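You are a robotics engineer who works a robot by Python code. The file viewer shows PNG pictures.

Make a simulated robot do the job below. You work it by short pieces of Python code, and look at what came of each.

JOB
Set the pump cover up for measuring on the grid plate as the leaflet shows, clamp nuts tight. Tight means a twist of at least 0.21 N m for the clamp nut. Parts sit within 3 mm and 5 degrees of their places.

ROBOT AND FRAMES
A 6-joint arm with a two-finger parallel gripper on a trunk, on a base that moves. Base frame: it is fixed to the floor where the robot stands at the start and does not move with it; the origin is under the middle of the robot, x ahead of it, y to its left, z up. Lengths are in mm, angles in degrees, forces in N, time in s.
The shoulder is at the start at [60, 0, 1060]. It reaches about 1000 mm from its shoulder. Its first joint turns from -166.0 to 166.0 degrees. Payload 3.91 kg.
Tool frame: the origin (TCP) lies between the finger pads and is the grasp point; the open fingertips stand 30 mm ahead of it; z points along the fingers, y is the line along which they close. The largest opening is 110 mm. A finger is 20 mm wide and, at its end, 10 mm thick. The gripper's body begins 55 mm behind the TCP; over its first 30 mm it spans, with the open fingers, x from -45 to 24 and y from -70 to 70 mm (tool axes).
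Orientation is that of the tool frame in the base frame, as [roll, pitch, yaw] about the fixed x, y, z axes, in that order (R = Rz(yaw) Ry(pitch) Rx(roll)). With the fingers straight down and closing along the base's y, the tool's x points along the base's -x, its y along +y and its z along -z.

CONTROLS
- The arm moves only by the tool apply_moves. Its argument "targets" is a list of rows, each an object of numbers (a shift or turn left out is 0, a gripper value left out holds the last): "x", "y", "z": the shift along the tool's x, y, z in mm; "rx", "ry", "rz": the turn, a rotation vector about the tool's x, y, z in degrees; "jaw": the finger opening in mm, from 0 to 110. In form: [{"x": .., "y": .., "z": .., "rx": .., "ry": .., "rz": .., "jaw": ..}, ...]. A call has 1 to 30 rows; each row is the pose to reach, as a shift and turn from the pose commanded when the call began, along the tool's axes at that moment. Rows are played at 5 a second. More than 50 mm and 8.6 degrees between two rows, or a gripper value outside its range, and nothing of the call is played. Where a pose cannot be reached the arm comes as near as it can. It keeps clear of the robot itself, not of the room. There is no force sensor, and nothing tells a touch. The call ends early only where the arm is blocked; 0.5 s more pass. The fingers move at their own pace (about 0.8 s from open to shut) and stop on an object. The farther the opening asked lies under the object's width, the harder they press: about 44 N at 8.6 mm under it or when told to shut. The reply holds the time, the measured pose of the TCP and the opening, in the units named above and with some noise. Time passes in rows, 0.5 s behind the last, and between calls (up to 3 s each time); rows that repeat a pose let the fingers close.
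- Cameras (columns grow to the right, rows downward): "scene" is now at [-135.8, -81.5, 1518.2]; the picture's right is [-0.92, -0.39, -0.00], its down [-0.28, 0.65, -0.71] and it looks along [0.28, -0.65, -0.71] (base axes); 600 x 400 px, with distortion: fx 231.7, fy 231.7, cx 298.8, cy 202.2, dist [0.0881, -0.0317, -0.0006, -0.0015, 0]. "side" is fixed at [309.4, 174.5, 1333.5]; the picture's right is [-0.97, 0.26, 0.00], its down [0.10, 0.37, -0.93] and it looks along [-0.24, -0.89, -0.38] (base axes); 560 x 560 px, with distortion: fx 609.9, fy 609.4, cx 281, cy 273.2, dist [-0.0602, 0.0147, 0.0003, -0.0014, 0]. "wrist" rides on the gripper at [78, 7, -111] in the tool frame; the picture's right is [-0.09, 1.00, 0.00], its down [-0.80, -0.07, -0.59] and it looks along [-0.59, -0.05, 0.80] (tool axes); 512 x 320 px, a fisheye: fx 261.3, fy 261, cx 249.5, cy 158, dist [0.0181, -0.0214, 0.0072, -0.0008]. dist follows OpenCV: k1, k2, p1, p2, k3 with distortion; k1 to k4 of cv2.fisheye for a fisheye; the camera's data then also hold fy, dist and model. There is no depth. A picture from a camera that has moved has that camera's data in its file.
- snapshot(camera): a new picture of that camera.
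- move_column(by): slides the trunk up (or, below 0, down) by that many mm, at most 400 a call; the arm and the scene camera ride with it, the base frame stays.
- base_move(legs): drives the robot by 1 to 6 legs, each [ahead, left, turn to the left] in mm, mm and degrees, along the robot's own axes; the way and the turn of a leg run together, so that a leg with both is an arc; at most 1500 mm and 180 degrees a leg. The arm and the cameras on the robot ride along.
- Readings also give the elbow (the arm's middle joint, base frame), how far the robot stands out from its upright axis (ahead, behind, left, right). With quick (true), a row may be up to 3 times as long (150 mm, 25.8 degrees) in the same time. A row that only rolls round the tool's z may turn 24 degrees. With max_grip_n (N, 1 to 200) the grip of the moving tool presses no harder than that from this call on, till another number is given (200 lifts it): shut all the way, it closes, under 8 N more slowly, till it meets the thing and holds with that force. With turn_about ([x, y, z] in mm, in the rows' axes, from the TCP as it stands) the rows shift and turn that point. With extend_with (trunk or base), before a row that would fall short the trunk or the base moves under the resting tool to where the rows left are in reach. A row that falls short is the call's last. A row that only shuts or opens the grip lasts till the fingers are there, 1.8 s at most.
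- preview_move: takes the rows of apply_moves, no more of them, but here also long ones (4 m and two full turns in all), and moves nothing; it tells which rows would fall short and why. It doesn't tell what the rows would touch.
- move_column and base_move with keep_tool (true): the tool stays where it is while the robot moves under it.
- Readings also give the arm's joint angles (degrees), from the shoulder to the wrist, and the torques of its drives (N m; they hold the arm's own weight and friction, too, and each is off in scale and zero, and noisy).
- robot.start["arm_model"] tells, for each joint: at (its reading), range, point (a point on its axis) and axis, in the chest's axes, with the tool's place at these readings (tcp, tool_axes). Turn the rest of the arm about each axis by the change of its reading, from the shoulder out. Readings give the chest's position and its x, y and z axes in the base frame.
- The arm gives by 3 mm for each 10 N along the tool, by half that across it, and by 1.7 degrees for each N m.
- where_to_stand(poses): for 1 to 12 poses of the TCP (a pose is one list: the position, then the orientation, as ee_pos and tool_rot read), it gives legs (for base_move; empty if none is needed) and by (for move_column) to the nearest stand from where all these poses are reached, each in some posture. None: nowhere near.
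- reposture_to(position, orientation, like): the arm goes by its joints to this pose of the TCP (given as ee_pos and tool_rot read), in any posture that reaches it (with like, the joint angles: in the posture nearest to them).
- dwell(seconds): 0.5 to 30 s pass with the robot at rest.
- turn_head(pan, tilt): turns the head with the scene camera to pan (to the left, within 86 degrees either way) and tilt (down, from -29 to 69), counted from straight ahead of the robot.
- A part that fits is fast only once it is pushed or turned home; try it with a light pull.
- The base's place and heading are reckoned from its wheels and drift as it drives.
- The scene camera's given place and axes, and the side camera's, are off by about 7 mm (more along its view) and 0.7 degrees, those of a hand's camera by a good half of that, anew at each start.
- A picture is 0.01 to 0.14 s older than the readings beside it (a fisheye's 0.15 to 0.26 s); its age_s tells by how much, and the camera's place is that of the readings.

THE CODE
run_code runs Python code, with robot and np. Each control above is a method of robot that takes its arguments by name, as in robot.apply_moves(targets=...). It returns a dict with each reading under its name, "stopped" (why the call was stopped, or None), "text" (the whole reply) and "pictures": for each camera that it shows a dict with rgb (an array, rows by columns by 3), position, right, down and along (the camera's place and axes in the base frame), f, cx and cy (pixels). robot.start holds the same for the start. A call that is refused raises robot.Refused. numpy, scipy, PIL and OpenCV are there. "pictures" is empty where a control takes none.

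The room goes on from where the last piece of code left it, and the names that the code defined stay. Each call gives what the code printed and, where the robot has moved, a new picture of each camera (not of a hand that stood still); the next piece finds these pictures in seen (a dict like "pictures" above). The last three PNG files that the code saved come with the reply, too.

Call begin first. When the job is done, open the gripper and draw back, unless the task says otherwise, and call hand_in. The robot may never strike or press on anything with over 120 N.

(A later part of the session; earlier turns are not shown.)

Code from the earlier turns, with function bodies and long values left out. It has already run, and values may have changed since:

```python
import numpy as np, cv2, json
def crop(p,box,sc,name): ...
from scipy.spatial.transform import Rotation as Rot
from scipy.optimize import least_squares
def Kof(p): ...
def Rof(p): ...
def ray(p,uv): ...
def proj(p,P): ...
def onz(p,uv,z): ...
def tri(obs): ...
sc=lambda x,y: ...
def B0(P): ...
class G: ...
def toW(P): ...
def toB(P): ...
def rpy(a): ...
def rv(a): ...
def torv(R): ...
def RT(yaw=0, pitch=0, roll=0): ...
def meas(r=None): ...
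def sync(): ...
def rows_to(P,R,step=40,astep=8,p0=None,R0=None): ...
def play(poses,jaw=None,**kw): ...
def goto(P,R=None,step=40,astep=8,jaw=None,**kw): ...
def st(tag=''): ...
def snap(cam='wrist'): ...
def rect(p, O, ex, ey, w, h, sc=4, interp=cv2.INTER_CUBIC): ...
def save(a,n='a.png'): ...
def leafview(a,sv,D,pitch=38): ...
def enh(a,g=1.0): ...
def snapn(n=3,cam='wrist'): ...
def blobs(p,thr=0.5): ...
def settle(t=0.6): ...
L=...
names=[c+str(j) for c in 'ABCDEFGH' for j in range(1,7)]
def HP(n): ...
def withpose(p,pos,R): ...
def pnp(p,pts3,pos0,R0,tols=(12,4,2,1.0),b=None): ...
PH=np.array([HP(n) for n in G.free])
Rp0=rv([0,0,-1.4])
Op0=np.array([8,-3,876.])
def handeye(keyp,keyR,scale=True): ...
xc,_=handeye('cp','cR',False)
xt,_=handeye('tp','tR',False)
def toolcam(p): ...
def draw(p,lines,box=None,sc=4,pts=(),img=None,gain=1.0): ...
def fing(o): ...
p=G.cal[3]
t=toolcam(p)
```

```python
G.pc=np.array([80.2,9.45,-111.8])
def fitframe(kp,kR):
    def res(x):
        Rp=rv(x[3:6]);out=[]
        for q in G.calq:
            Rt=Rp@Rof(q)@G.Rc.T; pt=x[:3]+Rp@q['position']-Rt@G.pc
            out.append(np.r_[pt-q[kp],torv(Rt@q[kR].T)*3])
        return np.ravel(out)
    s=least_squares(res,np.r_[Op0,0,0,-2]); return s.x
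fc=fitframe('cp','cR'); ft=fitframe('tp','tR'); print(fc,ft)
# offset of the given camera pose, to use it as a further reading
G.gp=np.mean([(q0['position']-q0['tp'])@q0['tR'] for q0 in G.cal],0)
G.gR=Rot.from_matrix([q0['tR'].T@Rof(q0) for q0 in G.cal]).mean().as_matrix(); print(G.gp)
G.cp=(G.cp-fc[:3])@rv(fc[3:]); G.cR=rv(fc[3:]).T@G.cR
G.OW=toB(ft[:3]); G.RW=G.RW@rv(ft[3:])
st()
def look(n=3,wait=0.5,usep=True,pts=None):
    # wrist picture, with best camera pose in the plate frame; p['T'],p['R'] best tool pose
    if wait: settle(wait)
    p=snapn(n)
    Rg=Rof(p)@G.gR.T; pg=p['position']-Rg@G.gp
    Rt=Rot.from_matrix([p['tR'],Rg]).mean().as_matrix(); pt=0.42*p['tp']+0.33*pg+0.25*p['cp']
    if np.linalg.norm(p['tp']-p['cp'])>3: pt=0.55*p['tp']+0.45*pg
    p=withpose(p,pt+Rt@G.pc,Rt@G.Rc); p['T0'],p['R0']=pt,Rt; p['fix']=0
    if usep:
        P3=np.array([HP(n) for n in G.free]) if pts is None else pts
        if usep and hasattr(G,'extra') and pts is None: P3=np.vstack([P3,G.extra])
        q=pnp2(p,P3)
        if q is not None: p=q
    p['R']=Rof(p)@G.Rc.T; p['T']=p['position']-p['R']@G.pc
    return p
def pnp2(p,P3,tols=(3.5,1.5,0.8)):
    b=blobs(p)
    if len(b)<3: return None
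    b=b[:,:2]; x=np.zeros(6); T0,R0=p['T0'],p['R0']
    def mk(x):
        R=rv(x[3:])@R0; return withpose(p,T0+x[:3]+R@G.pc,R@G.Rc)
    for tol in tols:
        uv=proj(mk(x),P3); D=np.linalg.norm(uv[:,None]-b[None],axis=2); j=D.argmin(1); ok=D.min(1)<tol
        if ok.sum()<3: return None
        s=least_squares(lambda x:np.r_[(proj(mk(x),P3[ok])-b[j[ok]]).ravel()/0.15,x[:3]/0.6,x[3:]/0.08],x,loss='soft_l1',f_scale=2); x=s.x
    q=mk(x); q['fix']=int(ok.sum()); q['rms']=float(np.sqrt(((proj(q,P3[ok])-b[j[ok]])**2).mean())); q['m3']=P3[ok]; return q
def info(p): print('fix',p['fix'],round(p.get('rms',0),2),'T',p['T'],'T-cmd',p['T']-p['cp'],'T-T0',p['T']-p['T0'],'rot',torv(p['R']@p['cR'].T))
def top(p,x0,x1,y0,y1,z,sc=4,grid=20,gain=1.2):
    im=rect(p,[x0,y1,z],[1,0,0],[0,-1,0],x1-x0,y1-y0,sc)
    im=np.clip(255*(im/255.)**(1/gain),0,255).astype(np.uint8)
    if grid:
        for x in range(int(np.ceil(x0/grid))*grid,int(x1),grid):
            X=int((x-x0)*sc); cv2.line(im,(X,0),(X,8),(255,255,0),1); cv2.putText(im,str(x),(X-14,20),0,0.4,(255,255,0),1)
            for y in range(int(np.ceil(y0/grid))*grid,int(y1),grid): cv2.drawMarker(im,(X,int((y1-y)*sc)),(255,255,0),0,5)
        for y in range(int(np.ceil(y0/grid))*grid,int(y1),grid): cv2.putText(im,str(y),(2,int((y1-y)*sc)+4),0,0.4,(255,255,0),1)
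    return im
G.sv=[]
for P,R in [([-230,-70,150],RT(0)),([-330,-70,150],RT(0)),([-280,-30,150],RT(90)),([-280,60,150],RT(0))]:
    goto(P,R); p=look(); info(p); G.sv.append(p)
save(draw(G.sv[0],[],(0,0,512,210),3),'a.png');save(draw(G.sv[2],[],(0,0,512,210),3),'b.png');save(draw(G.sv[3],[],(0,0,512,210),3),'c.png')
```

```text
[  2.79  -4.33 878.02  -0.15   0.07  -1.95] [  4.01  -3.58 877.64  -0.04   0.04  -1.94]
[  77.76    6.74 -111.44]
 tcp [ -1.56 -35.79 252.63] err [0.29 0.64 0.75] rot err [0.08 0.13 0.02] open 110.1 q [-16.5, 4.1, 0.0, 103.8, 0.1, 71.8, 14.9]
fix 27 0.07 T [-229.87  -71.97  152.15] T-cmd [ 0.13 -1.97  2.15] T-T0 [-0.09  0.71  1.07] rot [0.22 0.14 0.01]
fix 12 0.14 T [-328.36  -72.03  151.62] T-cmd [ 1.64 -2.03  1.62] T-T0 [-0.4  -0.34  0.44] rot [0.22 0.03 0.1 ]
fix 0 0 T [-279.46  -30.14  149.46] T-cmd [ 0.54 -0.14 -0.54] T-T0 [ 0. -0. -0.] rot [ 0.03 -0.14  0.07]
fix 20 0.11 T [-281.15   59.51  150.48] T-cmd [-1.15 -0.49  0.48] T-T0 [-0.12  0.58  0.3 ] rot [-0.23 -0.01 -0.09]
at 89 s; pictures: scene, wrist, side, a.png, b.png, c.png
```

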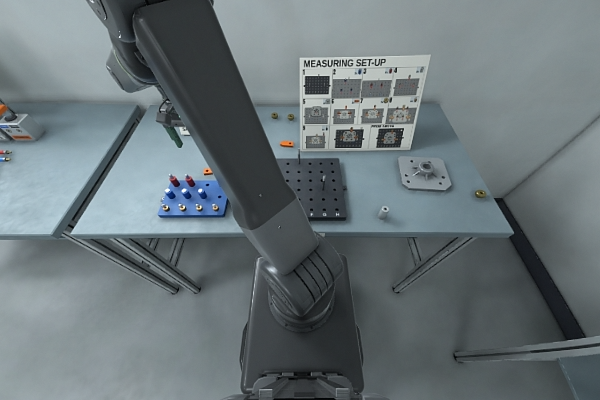

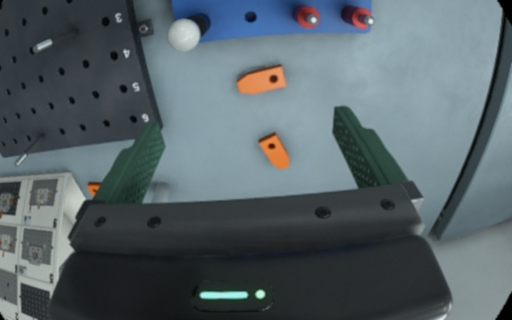

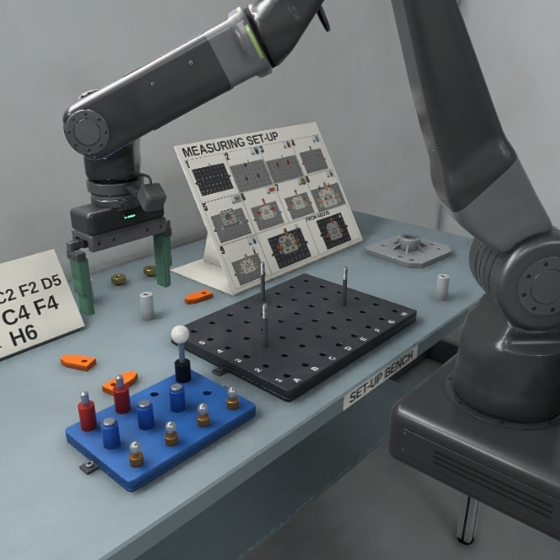

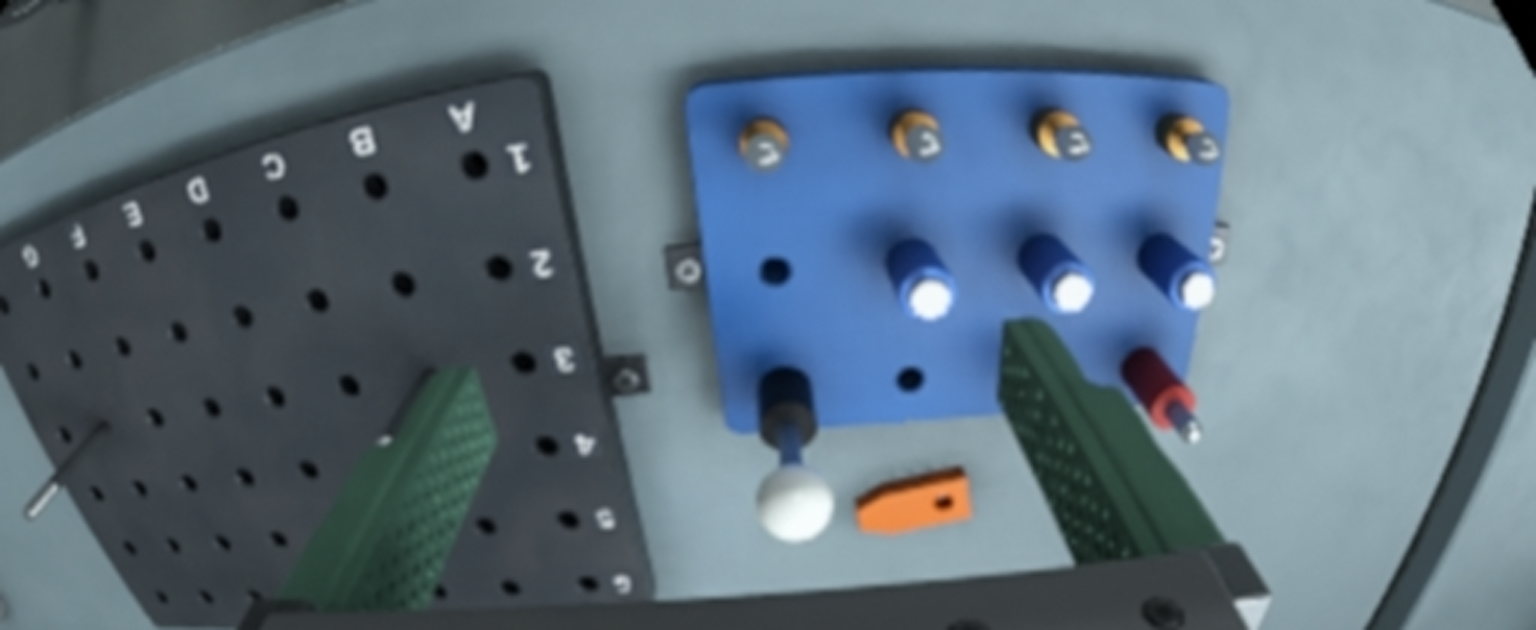

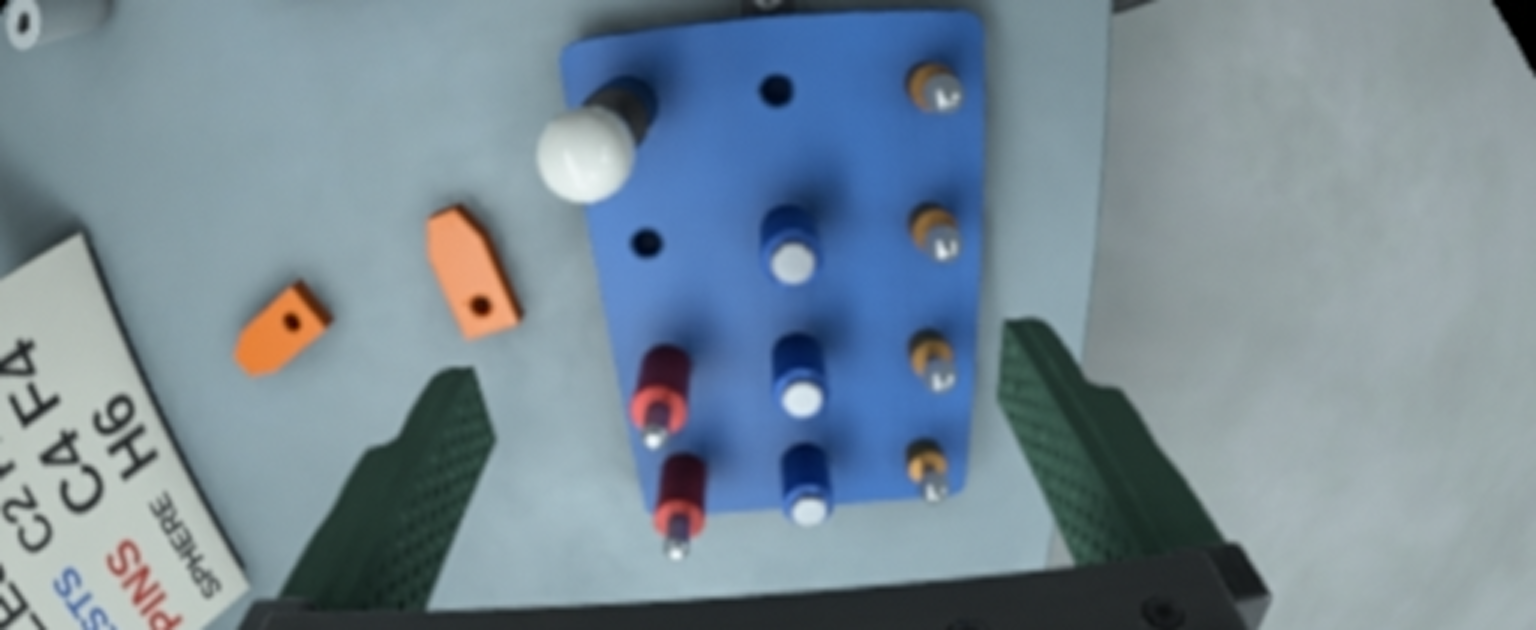

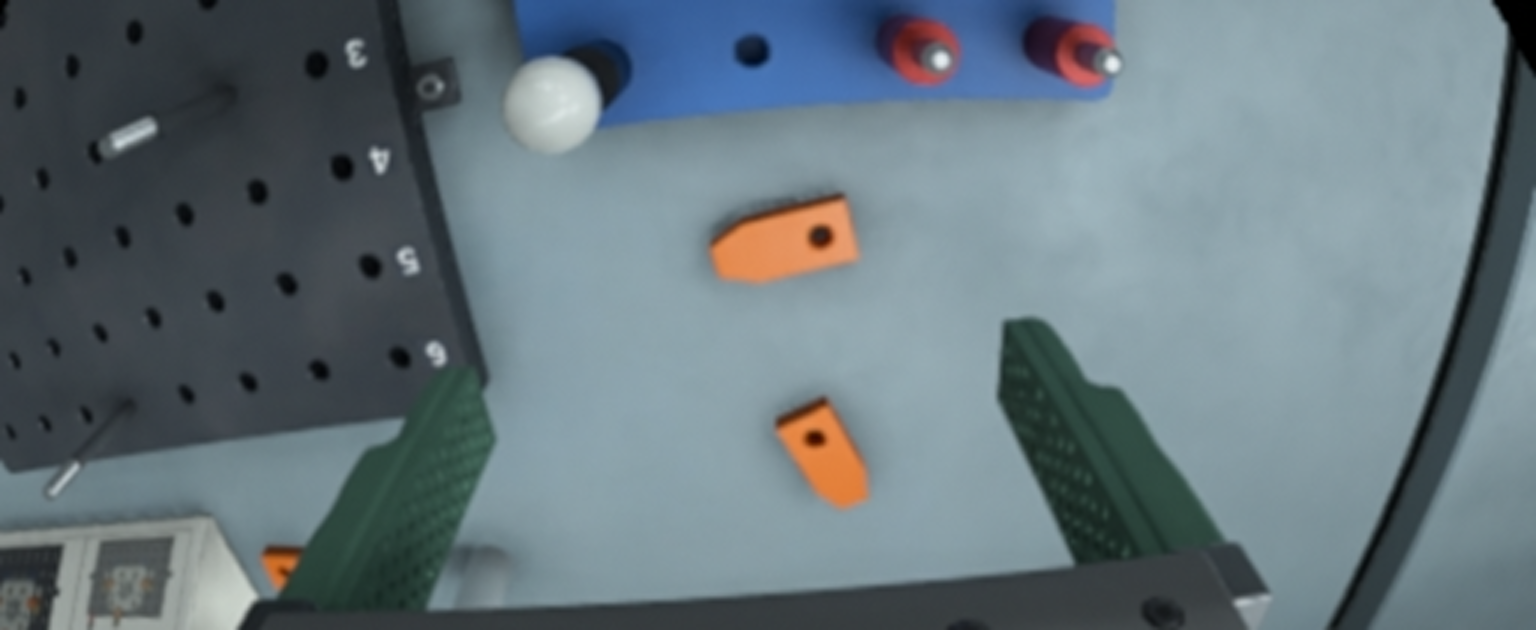

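```python
w3=lambda x,y:((x+.5)/3-.5,(y+.5)/3-.5)
a,b,c=G.sv[0],G.sv[2],G.sv[3]
T={'holeM':[(a,775,270),(b,776,89)],'holeB':[(a,909,379),(b,646,242),(c,752,50)],
'rest1':[(a,930,299),(b,792,262)],'rest2':[(a,1073,292),(b,802,398)],'rest3':[(a,1197,290),(b,809,510)],
'plug1':[(a,767,153),(b,940,95)],'plug2':[(a,924,144),(b,940,243)],'plug3':[(a,1073,143),(b,938,374)],'plug4':[(a,1203,147),(b,933,485)],
'pin1':[(b,654,438),(c,937,60)],'pin2':[(a,1191,432),(b,676,548),(c,1110,63)],'pin2sh':[(a,1173,405),(b,679,514),(c,1086,56)],
'sphere':[(a,795,504),(b,586,155),(c,552,105)],'clamp1':[(a,944,502),(b,480,305),(c,821,236)],'clamp2':[(b,292,321),(c,815,438)]}
for k,o in T.items(): print(k,*tri([(p,w3(x,y)) for p,x,y in o]))
save(np.vstack([top(a,-420,-180,-140,20,-2,5),top(b,-420,-180,-140,20,-2,5)]))
```

```text
holeM [-239.43  -45.38   -4.31] [0.7, 0.75]
holeB [-289.63    4.99   -4.56] [0.51, 0.78, 0.67]
rest1 [-289.3   -45.17   30.01] [0.84, 0.87]
rest2 [-339.85  -45.28   29.52] [0.97, 0.96]
rest3 [-389.5   -45.27   29.83] [0.91, 0.86]
plug1 [-240.25  -94.86   18.99] [0.65, 0.63]
plug2 [-289.83  -94.74   19.  ] [0.65, 0.61]
plug3 [-339.68  -94.99   19.85] [0.96, 0.87]
plug4 [-390.28  -95.35   19.29] [0.86, 0.76]
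pin1 [-339.97    5.13   45.17] [0.43, 0.51]
pin2 [-390.47    5.3    45.39] [0.71, 1.1, 0.67]
pin2sh [-391.65    5.82   25.09] [1.31, 1.67, 0.5]
sphere [-239.93    4.87   68.33] [0.7, 1.33, 0.72]
clamp1 [-308.5    75.33  -11.09] [0.57, 0.78, 0.31]
clamp2 [-301.94  165.88  -14.84] [0.09, 0.09]
at 89 s; pictures: a.png
```

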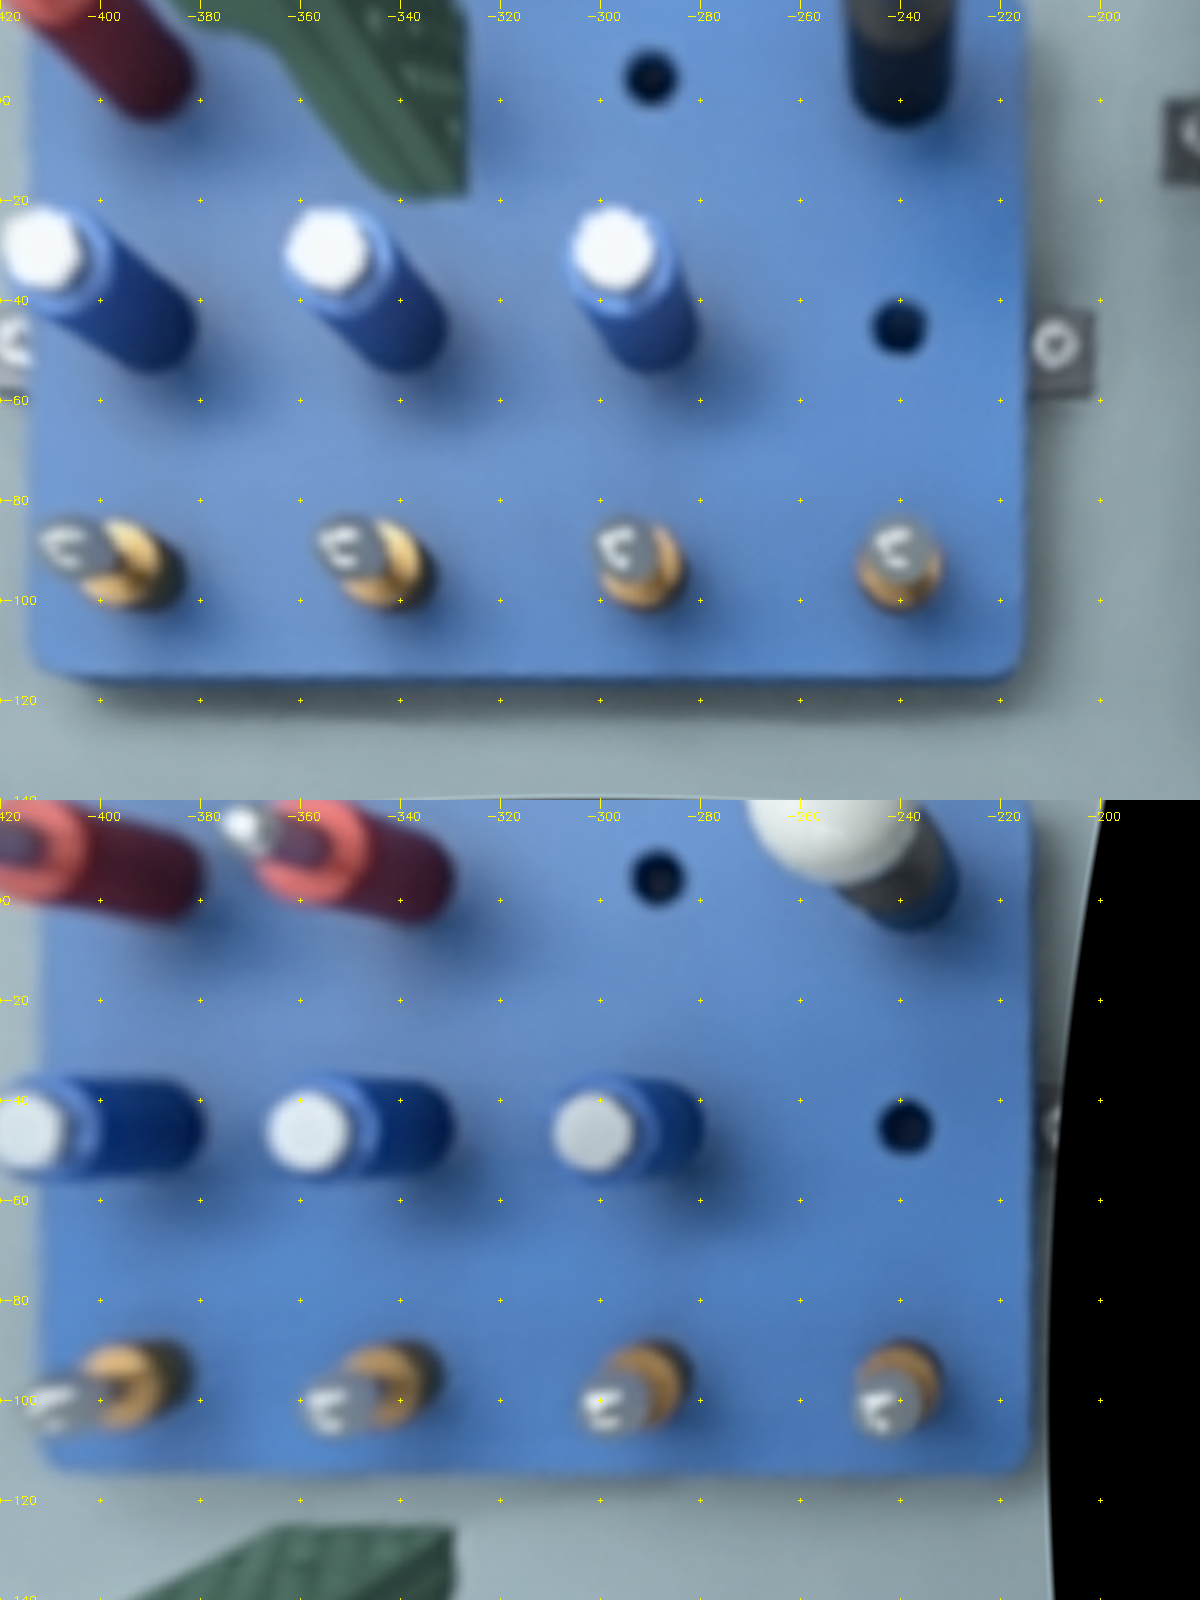

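```python
G.extra=np.array([[-239.9,-45.1,-4],[-289.9,4.9,-4]])
def circ(c,r,R=np.eye(3),n=48):
    t=np.linspace(0,2*np.pi,n+1); return np.array(c,float)+(np.c_[r*np.cos(t),r*np.sin(t),0*t])@R.T
def servo(T,R=None,tol=0.25,it=5,ztol=0.6,verbose=True,**kw):
    T=np.array(T,float)
    for i in range(it+1):
        p=look(**kw); e=T-p['T']
        w=np.zeros(3) if R is None else torv(R@p['R'].T)
        if verbose: print(' servo',i,'fix',p['fix'],'e',e,'w',w)
        if (np.hypot(*e[:2])<tol and abs(e[2])<ztol and np.abs(w).max()<0.4) or i==it: return p
        if abs(e[2])<ztol: e[2]=0
        if np.abs(w).max()<0.4: w*=0
        goto(G.cp+e,rv(w)@G.cR)
def rel(d,step=40,**kw): return goto(G.cp+np.array(d,float),step=step,**kw)
def jaw(o,n=1,**kw):
    return play([(G.cp,G.cR,o)]*n,**kw)
def zoom(p,P,lines=(),hw=50,hh=45,sc=8,gain=1.3,pts=()):
    c=proj(p,P)[0]; W,H=p['rgb'].shape[1],p['rgb'].shape[0]
    x0=int(np.clip(c[0]-hw,0,W-2*hw)); y0=int(np.clip(c[1]-hh,0,H-2*hh))
    return draw(p,lines,(x0,y0,x0+2*hw,y0+2*hh),sc,gain=gain,pts=pts)
goto([-290,-45,150],RT(0),jaw=36); goto([-290,-45,75],step=20)
p=servo([-290,-45,72],RT(0)); info(p)
ls=[circ([-290,-45,30],7),circ([-290,-45,26],10),circ([-290,-45,-4],10)]
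save(np.hstack([zoom(p,[-290,-45,15],ls),zoom(p,[-290,-45,15])]))
```

```text
servo 0 fix 13 e [-0.41  1.54 -3.91] w [ 0.01 -0.01  0.16]
 servo 1 fix 15 e [ 0.32 -0.09 -0.38] w [ 0.03 -0.    0.2 ]
 servo 2 fix 15 e [ 0.33 -0.09 -0.37] w [0.04 0.01 0.2 ]
 servo 3 fix 15 e [-0.79 -0.6   0.3 ] w [0.04 0.01 0.2 ]
 servo 4 fix 14 e [0.66 0.24 0.75] w [0.04 0.02 0.22]
 servo 5 fix 12 e [-0.48  0.88 -0.69] w [ 0.05 -0.    0.17]
fix 12 0.09 T [-289.52  -45.88   72.69] T-cmd [ 0.37 -1.88  0.85] T-T0 [ 0.62 -0.57  0.68] rot [-0.05  0.   -0.17]
at 97 s; pictures: scene, wrist, side, a.png
```

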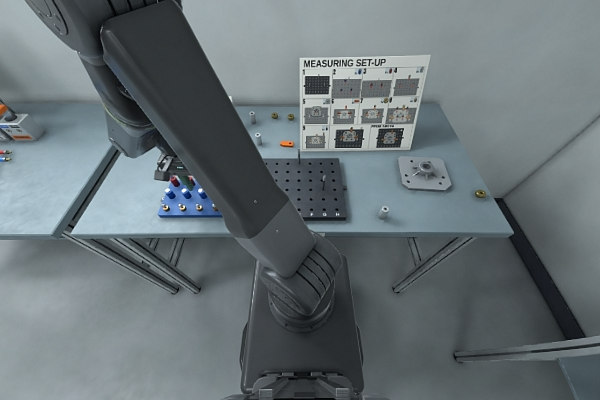

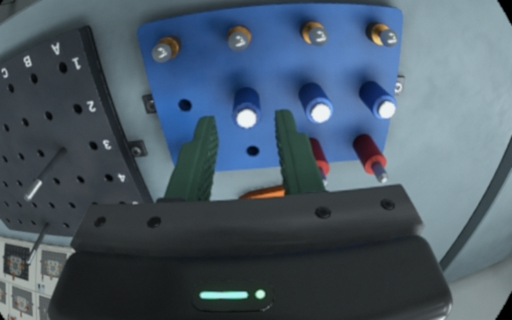

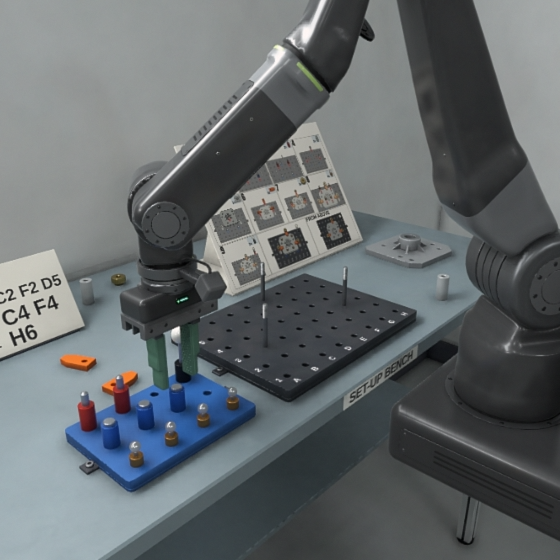

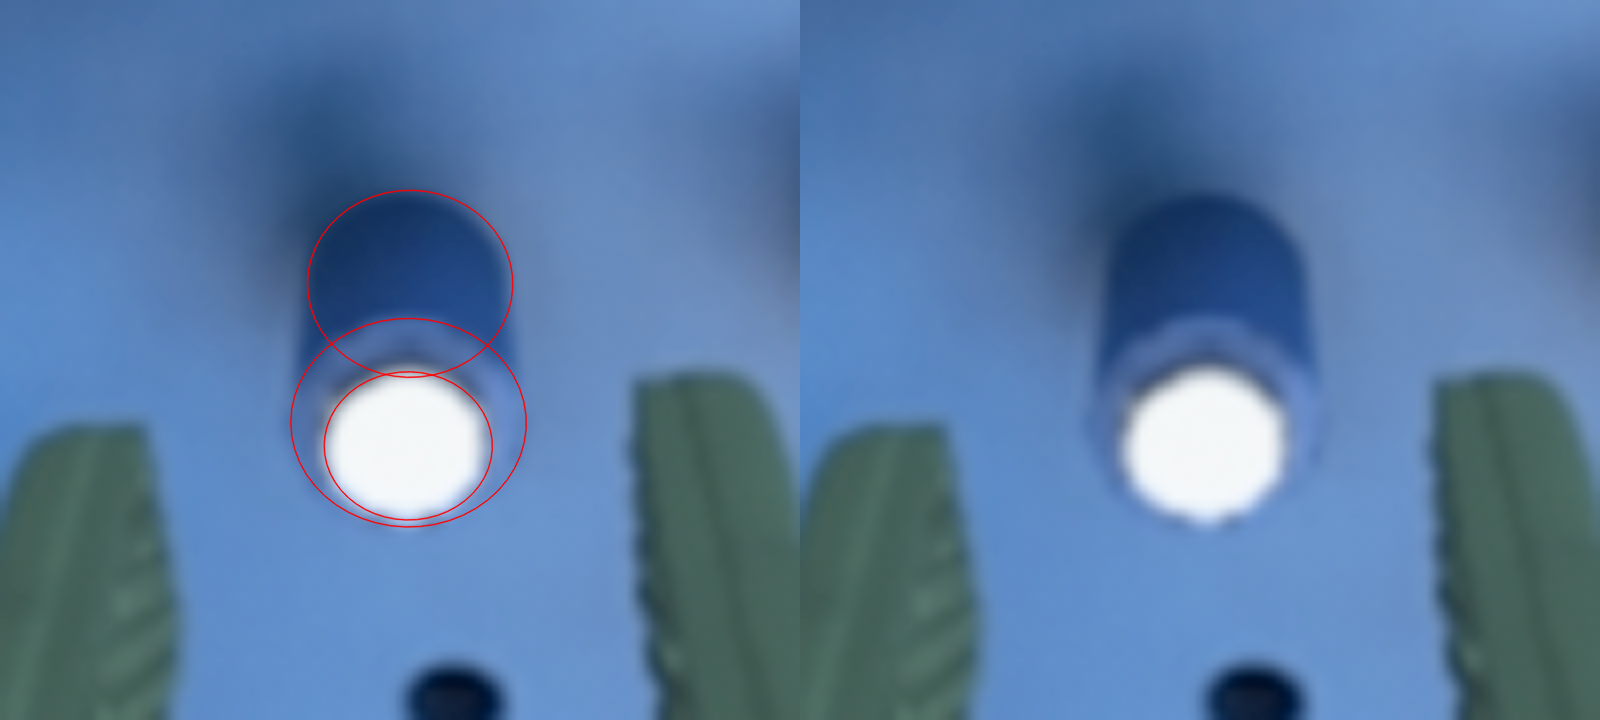

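```python
rel([-0.5,0.4,-36.5],step=10)
p=look(); info(p)
jaw(0,max_grip_n=40); p=look(); info(p); st(); print(G.last['joint torques'])
G.grasp=p
save(np.hstack([zoom(p,[-290,-45,15],ls),zoom(p,[-290,-45,15])]))
```

```text
fix 9 0.1 T [-290.16  -44.92   35.82] T-cmd [ 0.23 -1.31  0.48] T-T0 [ 0.24 -0.24  0.45] rot [-0.05 -0.02 -0.22]
fix 7 0.1 T [-290.02  -45.52   35.14] T-cmd [ 0.37 -1.91 -0.2 ] T-T0 [ 0.46 -0.68  0.05] rot [-0.08 -0.06 -0.16]
 tcp [-290.52  -45.46   35.22] err [-0.13 -1.86 -0.12] rot err [-0.06 -0.04 -0.03] open 18.3 q [-54.1, 39.7, 0.0, 99.3, 0.0, 41.1, 54.7]
[-0.88, -18.91, 0.24, -8.38, -0.41, -0.03, 0.02]
at 100 s; pictures: scene, wrist, side, a.png
```

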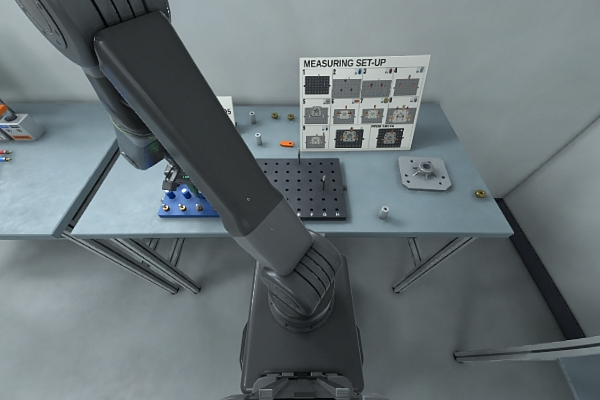

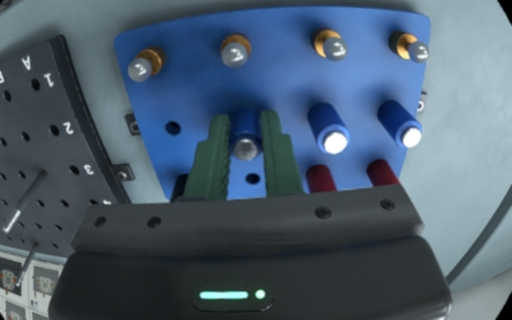

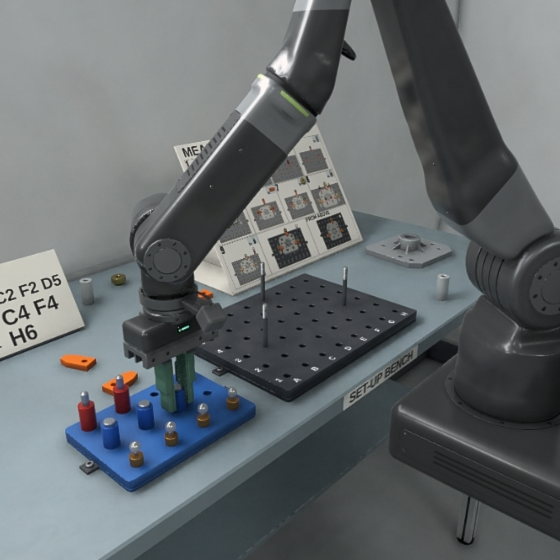

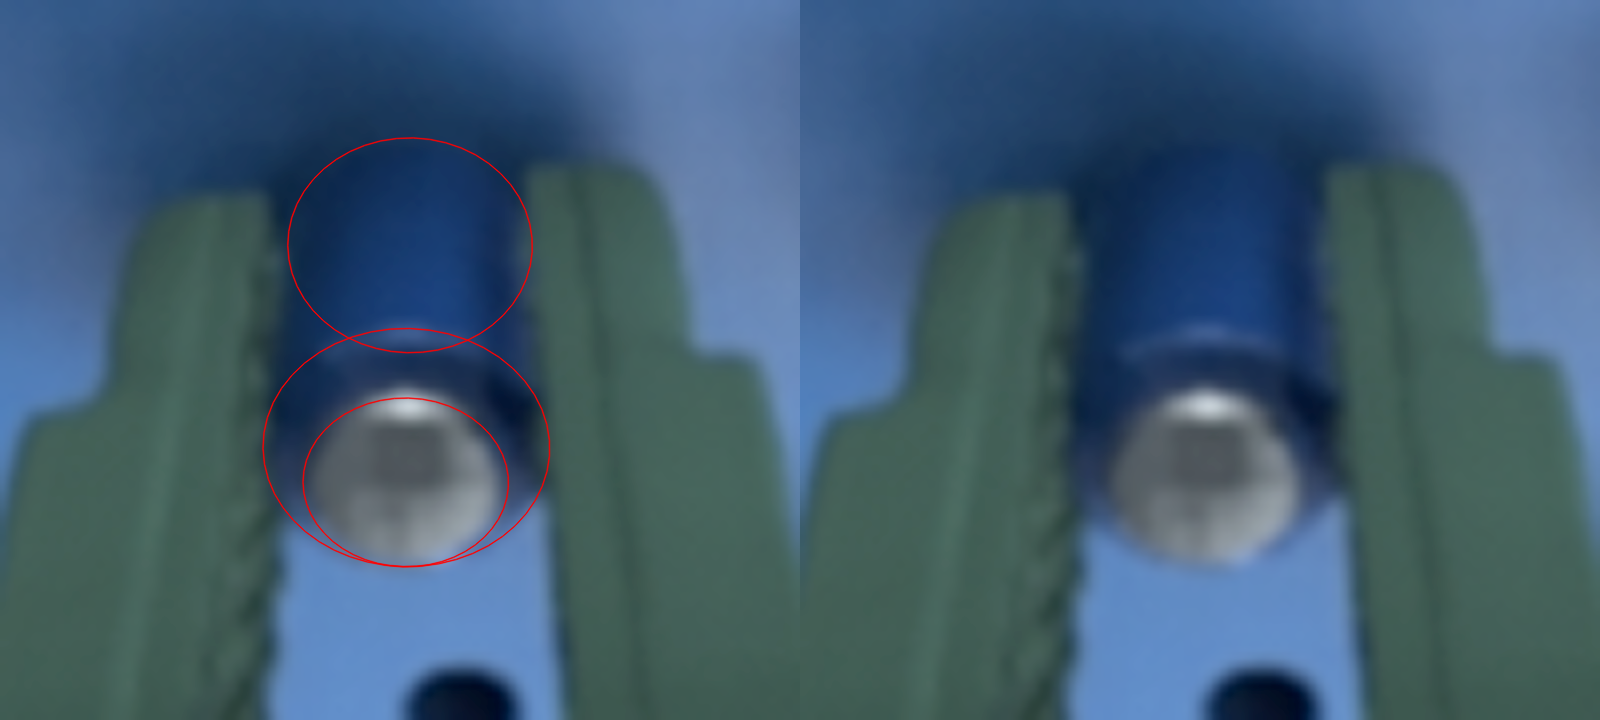

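```python
for dz in(3,3,6,8,15):
    rel([0,0,dz],step=4); p=look(); info(p); print(G.last['joint torques'],G.last['opening'])
def intool(p,P): return (np.array(P,float)-p['T'])@p['R']
def fromtool(p,Q): return np.array(Q,float)@p['R'].T+p['T']
G.h=intool(G.grasp,[-290,-45,-4]); print(G.h)
def restlines(c,R=np.eye(3)): return [circ(c+R@[0,0,34],7,R),circ(c+R@[0,0,30],10,R),circ(c,10,R)]
c=fromtool(p,G.h)
ps=snapn(4,'side')
save(np.hstack([zoom(p,c+[0,0,18],restlines(c)),zoom(ps,c,hw=40,hh=36,sc=10)]))
```

```text
fix 10 0.12 T [-290.68  -45.19   38.37] T-cmd [-0.29 -1.58  0.03] T-T0 [0.44 0.91 0.22] rot [-0.15 -0.26 -0.21]
[-1.07, -18.95, 0.33, -10.07, -0.42, -0.43, 0.01] 18.3
fix 8 0.12 T [-290.7   -45.12   40.61] T-cmd [-0.31 -1.51 -0.74] T-T0 [ 0.88 -0.3   0.4 ] rot [-0.2  -0.37 -0.21]
[-1.23, -19.86, 0.5, -11.23, -0.48, -0.62, -0.01] 18.3
fix 10 0.1 T [-290.85  -43.92   47.8 ] T-cmd [-0.46 -0.32  0.45] T-T0 [-0.29 -0.27  0.71] rot [-0.1  -0.05 -0.21]
[-0.82, -18.61, 0.27, -8.77, -0.39, 0.02, -0.02] 18.3
fix 9 0.08 T [-291.19  -44.1    55.2 ] T-cmd [-0.81 -0.5  -0.14] T-T0 [ 0.4  -0.29  0.19] rot [-0.07 -0.06 -0.23]
[-0.96, -18.07, 0.23, -8.94, -0.43, -0.04, 0.03] 18.3
fix 13 0.08 T [-290.98  -44.12   70.91] T-cmd [-0.59 -0.52  0.57] T-T0 [-0.43  0.51  0.44] rot [-0.06 -0.09 -0.21]
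[-0.34, -17.9, 0.4, -9.67, -0.45, -0.06, 0.04] 18.3
[-0.57  0.02 39.14]
at 107 s; pictures: scene, wrist, side, a.png
```

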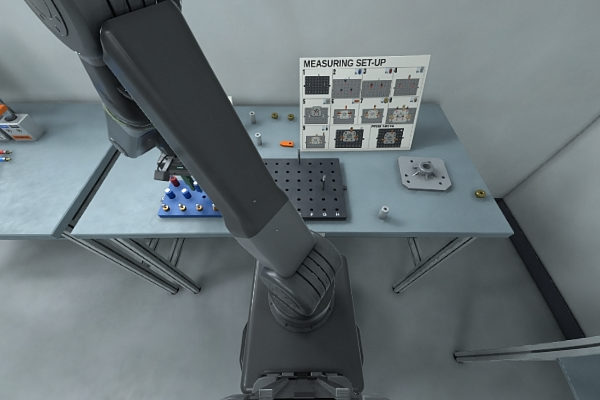

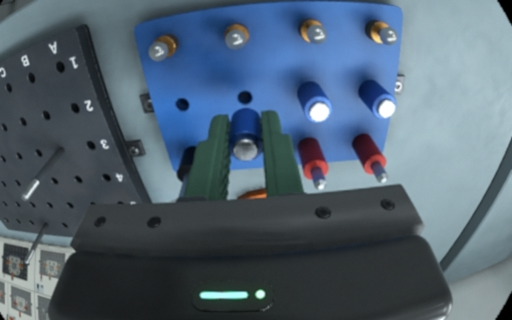

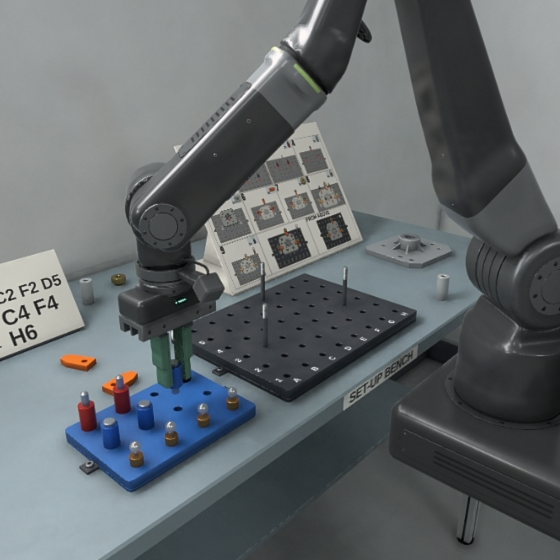

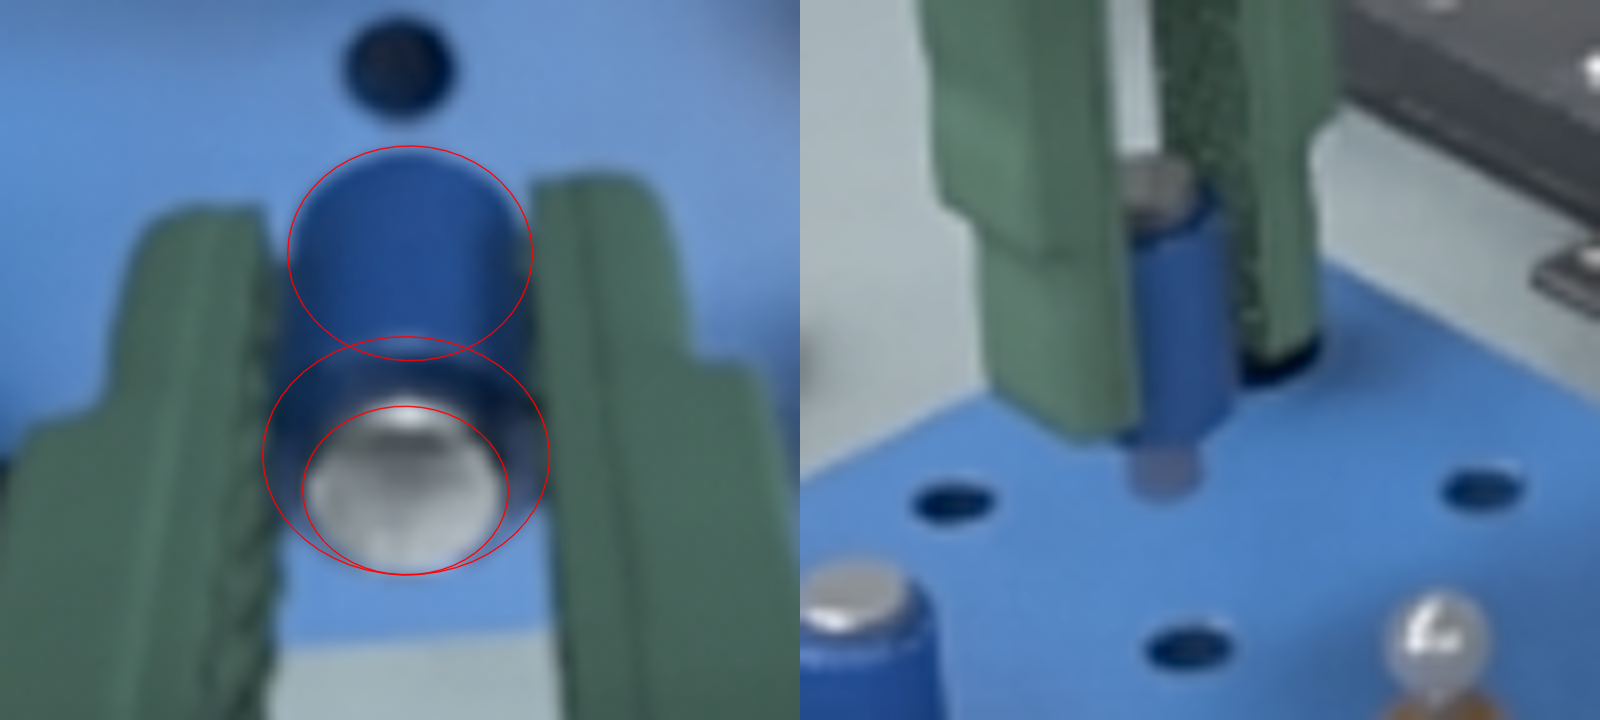

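```python
goto([-290,-45,155]); goto([-60,-60,155]); goto([-60,-60,75],step=20); goto([-60,-60,65],step=5)
p=look(); info(p); T0=p['T'].copy(); c0=G.cp.copy()
for d in [(0.4,0,0)]*3+[(-0.4,0,0)]*4+[(0,0.4,0)]*3+[(0,-0.4,0)]*4+[(0,0,0)]*3+[(0,0,-1)]*3:
    rel(d); p=look(2,wait=0.5); print('cmd',G.cp-c0,'true',p['T']-T0,'diff',p['T']-G.cp,p['fix'],torv(p['R']@G.cR.T))
```

```text
fix 28 0.15 T [-59.93 -60.23  65.27] T-cmd [ 0.07 -0.23  0.27] T-T0 [-0.14 -0.25  0.24] rot [-0.09 -0.12 -0.22]
cmd [0.4 0.  0. ] true [ 0.01 -0.   -0.01] diff [-0.32 -0.23  0.27] 27 [-0.09 -0.11 -0.22]
cmd [0.8 0.  0. ] true [-0.43  0.4  -0.43] diff [-1.16  0.17 -0.15] 26 [-0.08 -0.13 -0.23]
cmd [1.2 0.  0. ] true [ 0.22  0.84 -0.84] diff [-0.91  0.61 -0.56] 27 [-0.08 -0.12 -0.23]
cmd [0.8 0.  0. ] true [-0.16  0.25 -0.23] diff [-0.89  0.02  0.04] 27 [-0.08 -0.12 -0.23]
cmd [0.4 0.  0. ] true [-0.17  0.26 -0.25] diff [-0.5   0.03  0.03] 27 [-0.08 -0.12 -0.23]
cmd [0. 0. 0.] true [-0.15  0.27 -0.24] diff [-0.09  0.03  0.03] 27 [-0.08 -0.12 -0.23]
cmd [-0.4  0.   0. ] true [-0.56  0.73  0.34] diff [-0.09  0.5   0.61] 28 [-0.1  -0.12 -0.23]
cmd [-0.4  0.4  0. ] true [-0.93  1.18 -0.11] diff [-0.46  0.55  0.16] 28 [-0.1  -0.1  -0.21]
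cmd [-0.4  0.8  0. ] true [-0.93  1.17 -0.1 ] diff [-0.46  0.14  0.17] 28 [-0.11 -0.1  -0.22]
cmd [-0.4  1.2  0. ] true [-0.93  1.18 -0.1 ] diff [-0.46 -0.25  0.17] 27 [-0.1  -0.1  -0.21]
cmd [-0.4  0.8  0. ] true [-0.93  1.18 -0.11] diff [-0.46  0.15  0.16] 28 [-0.11 -0.1  -0.22]
cmd [-0.4  0.4  0. ] true [-0.94  1.17 -0.12] diff [-0.47  0.54  0.15] 28 [-0.1  -0.1  -0.22]
cmd [-0.4  0.   0. ] true [-0.72  0.01  0.17] diff [-0.25 -0.22  0.44] 27 [-0.1  -0.12 -0.22]
cmd [-0.4 -0.4  0. ] true [-0.72  0.03  0.18] diff [-0.25  0.2   0.45] 27 [-0.1  -0.12 -0.23]
cmd [-0.4 -0.4  0. ] true [-0.73  0.03  0.19] diff [-0.26  0.2   0.46] 27 [-0.1  -0.12 -0.22]
cmd [-0.4 -0.4  0. ] true [-0.73  0.03  0.18] diff [-0.26  0.2   0.45] 27 [-0.1  -0.12 -0.23]
cmd [-0.4 -0.4  0. ] true [-0.73  0.03  0.19] diff [-0.26  0.2   0.47] 27 [-0.1  -0.11 -0.22]
cmd [-0.4 -0.4 -1. ] true [-0.33  0.07 -1.09] diff [0.14 0.24 0.18] 27 [-0.09 -0.12 -0.23]
cmd [-0.4 -0.4 -2. ] true [-0.7  -0.48 -1.54] diff [-0.23 -0.31  0.74] 26 [-0.11 -0.12 -0.22]
cmd [-0.4 -0.4 -3. ] true [-0.08 -0.07 -3.  ] diff [0.39 0.1  0.27] 26 [-0.1  -0.12 -0.22]
at 131 s; pictures: scene, wrist, side
```

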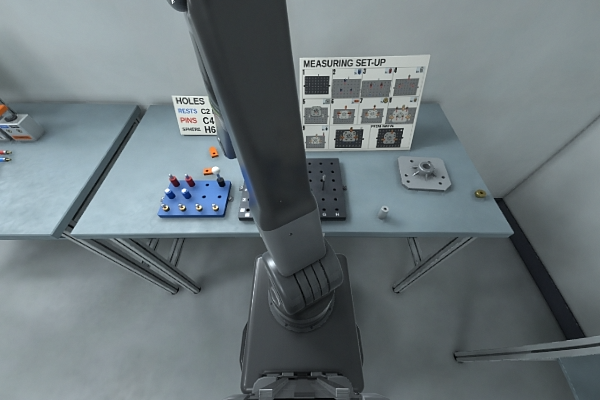

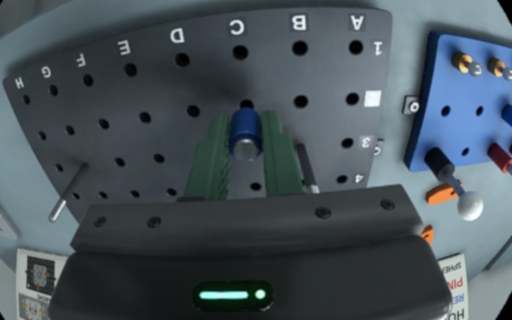

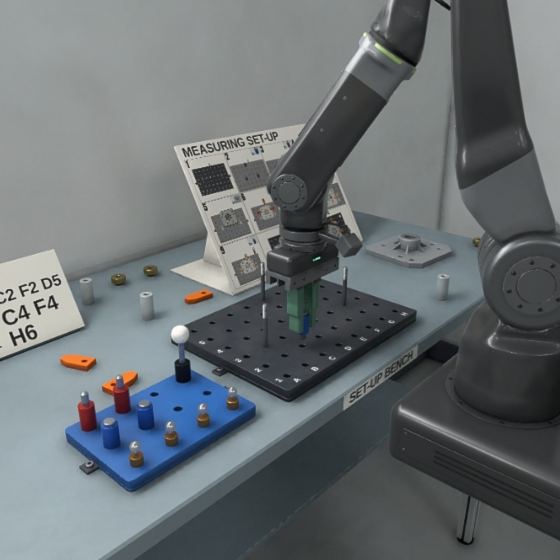

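```python
def descend(xy,h,zs,lagmax=1.6,hist=None,verbose=True,gain=0.5,**kw):
    # h: held point in tool frame; zs: successive heights for that point. Corrects sideways from camera, stops on a stall.
    xy=np.array(xy,float); p=look(2,**kw); off=fromtool(p,h)-G.cp; offz=[off[2]]
    for z in zs:
        goto(np.r_[xy,z]-off,step=6)
        p=look(2,wait=0.5,**kw); c=fromtool(p,h); o=c-G.cp; lag=o[2]-np.median(offz)
        tq=G.last['joint torques']
        if verbose: print(f' z {z:.1f} true {c[2]:.2f} exy {c[:2]-xy} lag {lag:.2f} fix {p["fix"]} tq {tq[1]:.1f} {tq[3]:.1f} {tq[4]:.2f} {tq[5]:.2f} {tq[6]:.2f}')
        if lag>lagmax: return p,False
        off[:2]+=gain*(o[:2]-off[:2])
        if lag<0.8: offz.append(o[2]); off[2]=np.median(offz)
    return p,True
p,ok=descend([-60,-60],G.h,[19,16,14,12.5,11,9.5,8,6.5,5])
print(ok); c=fromtool(p,G.h); ps=snapn(4,'side')
save(np.hstack([zoom(p,c+[0,0,18],restlines(c)),zoom(ps,c,hw=40,hh=36,sc=10)]))
```

```text
z 19.0 true 19.02 exy [-0.8   0.06] lag 0.02 fix 26 tq -12.3 -6.8 -0.34 -0.01 0.05
 z 16.0 true 16.51 exy [-0.49 -0.19] lag 0.51 fix 26 tq -11.7 -6.7 -0.31 -0.01 -0.01
 z 14.0 true 13.83 exy [-0.41 -0.11] lag -0.17 fix 26 tq -12.3 -6.7 -0.28 0.01 0.06
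 z 12.5 true 12.43 exy [0.23 0.31] lag -0.07 fix 27 tq -12.9 -6.1 -0.27 0.06 0.02
 z 11.0 true 10.91 exy [-0.11 -0.33] lag -0.09 fix 21 tq -12.6 -6.6 -0.32 0.02 -0.03
 z 9.5 true 9.53 exy [0.4  0.23] lag 0.03 fix 20 tq -12.4 -6.1 -0.28 -0.01 0.01
 z 8.0 true 8.11 exy [ 0.06 -0.03] lag 0.11 fix 20 tq -12.1 -6.0 -0.23 0.17 0.03
 z 6.5 true 6.79 exy [ 0.02 -0.05] lag 0.29 fix 21 tq -11.8 -5.2 -0.06 0.16 0.05
 z 5.0 true 5.48 exy [ 0.03 -0.09] lag 0.48 fix 20 tq -11.8 -5.2 -0.03 0.19 0.07
True
at 140 s; pictures: scene, wrist, side, a.png
```

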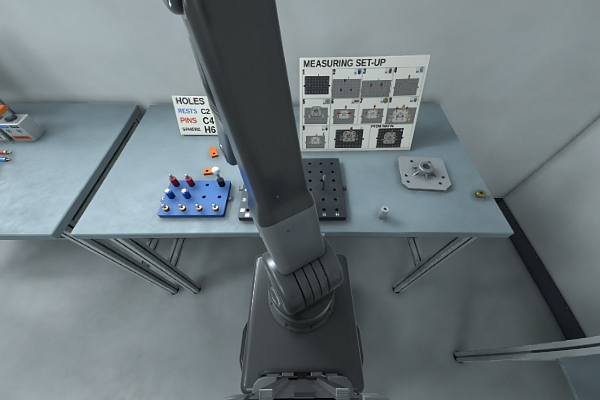

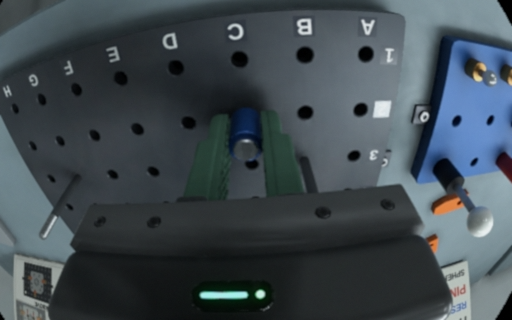

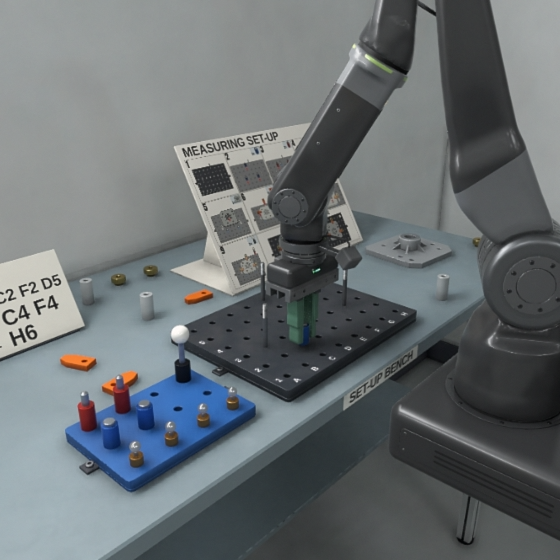

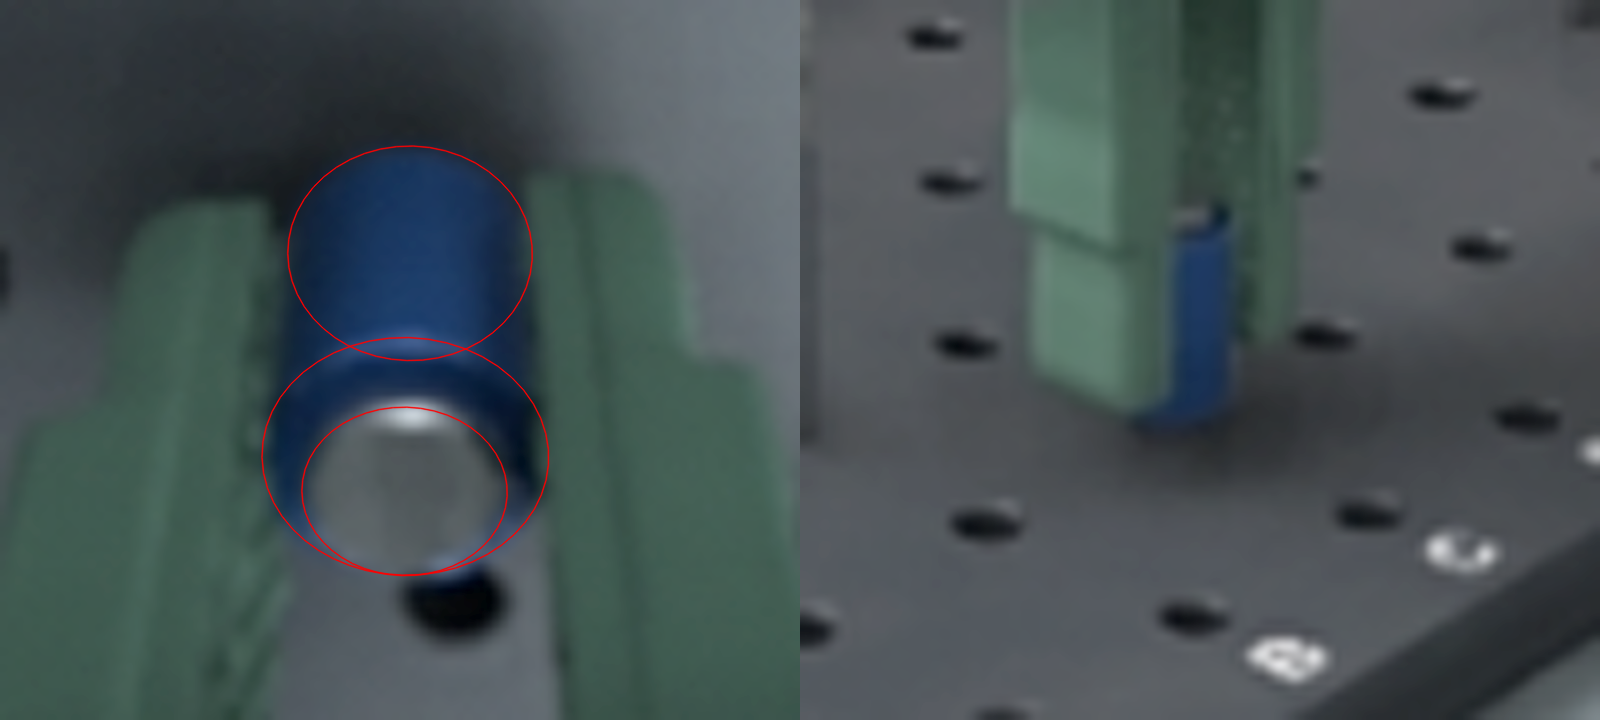

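```python
p,ok=descend([-60,-60],G.h,[3.5,2,0.5,-1,-2.5,-4],lagmax=2.8)
print(ok); c=fromtool(p,G.h)
save(np.hstack([zoom(p,c+[0,0,18],restlines(c)),zoom(p,c+[0,0,18],restlines(np.array([-60,-60,0.])))]))
```

```text
z 3.5 true 2.83 exy [0.03 0.13] lag -0.67 fix 22 tq -13.1 -7.1 -0.30 -0.18 0.04
 z 2.0 true 2.56 exy [ 0.03 -0.04] lag 0.56 fix 21 tq -12.6 -6.0 -0.12 -0.01 0.00
 z 0.5 true 0.13 exy [ 0.02 -0.07] lag -0.37 fix 22 tq -12.5 -4.8 -0.04 0.16 -0.01
 z -1.0 true -0.28 exy [ 0.03 -0.06] lag 0.72 fix 22 tq -12.0 -4.7 -0.05 0.21 0.04
 z -2.5 true -0.29 exy [ 0.03 -0.06] lag 2.21 fix 22 tq -10.9 -3.8 0.11 0.12 0.03
 z -4.0 true -0.30 exy [ 0.09 -0.05] lag 3.70 fix 22 tq -8.8 -2.2 0.09 0.28 0.00
False
at 146 s; pictures: scene, wrist, side, a.png
```

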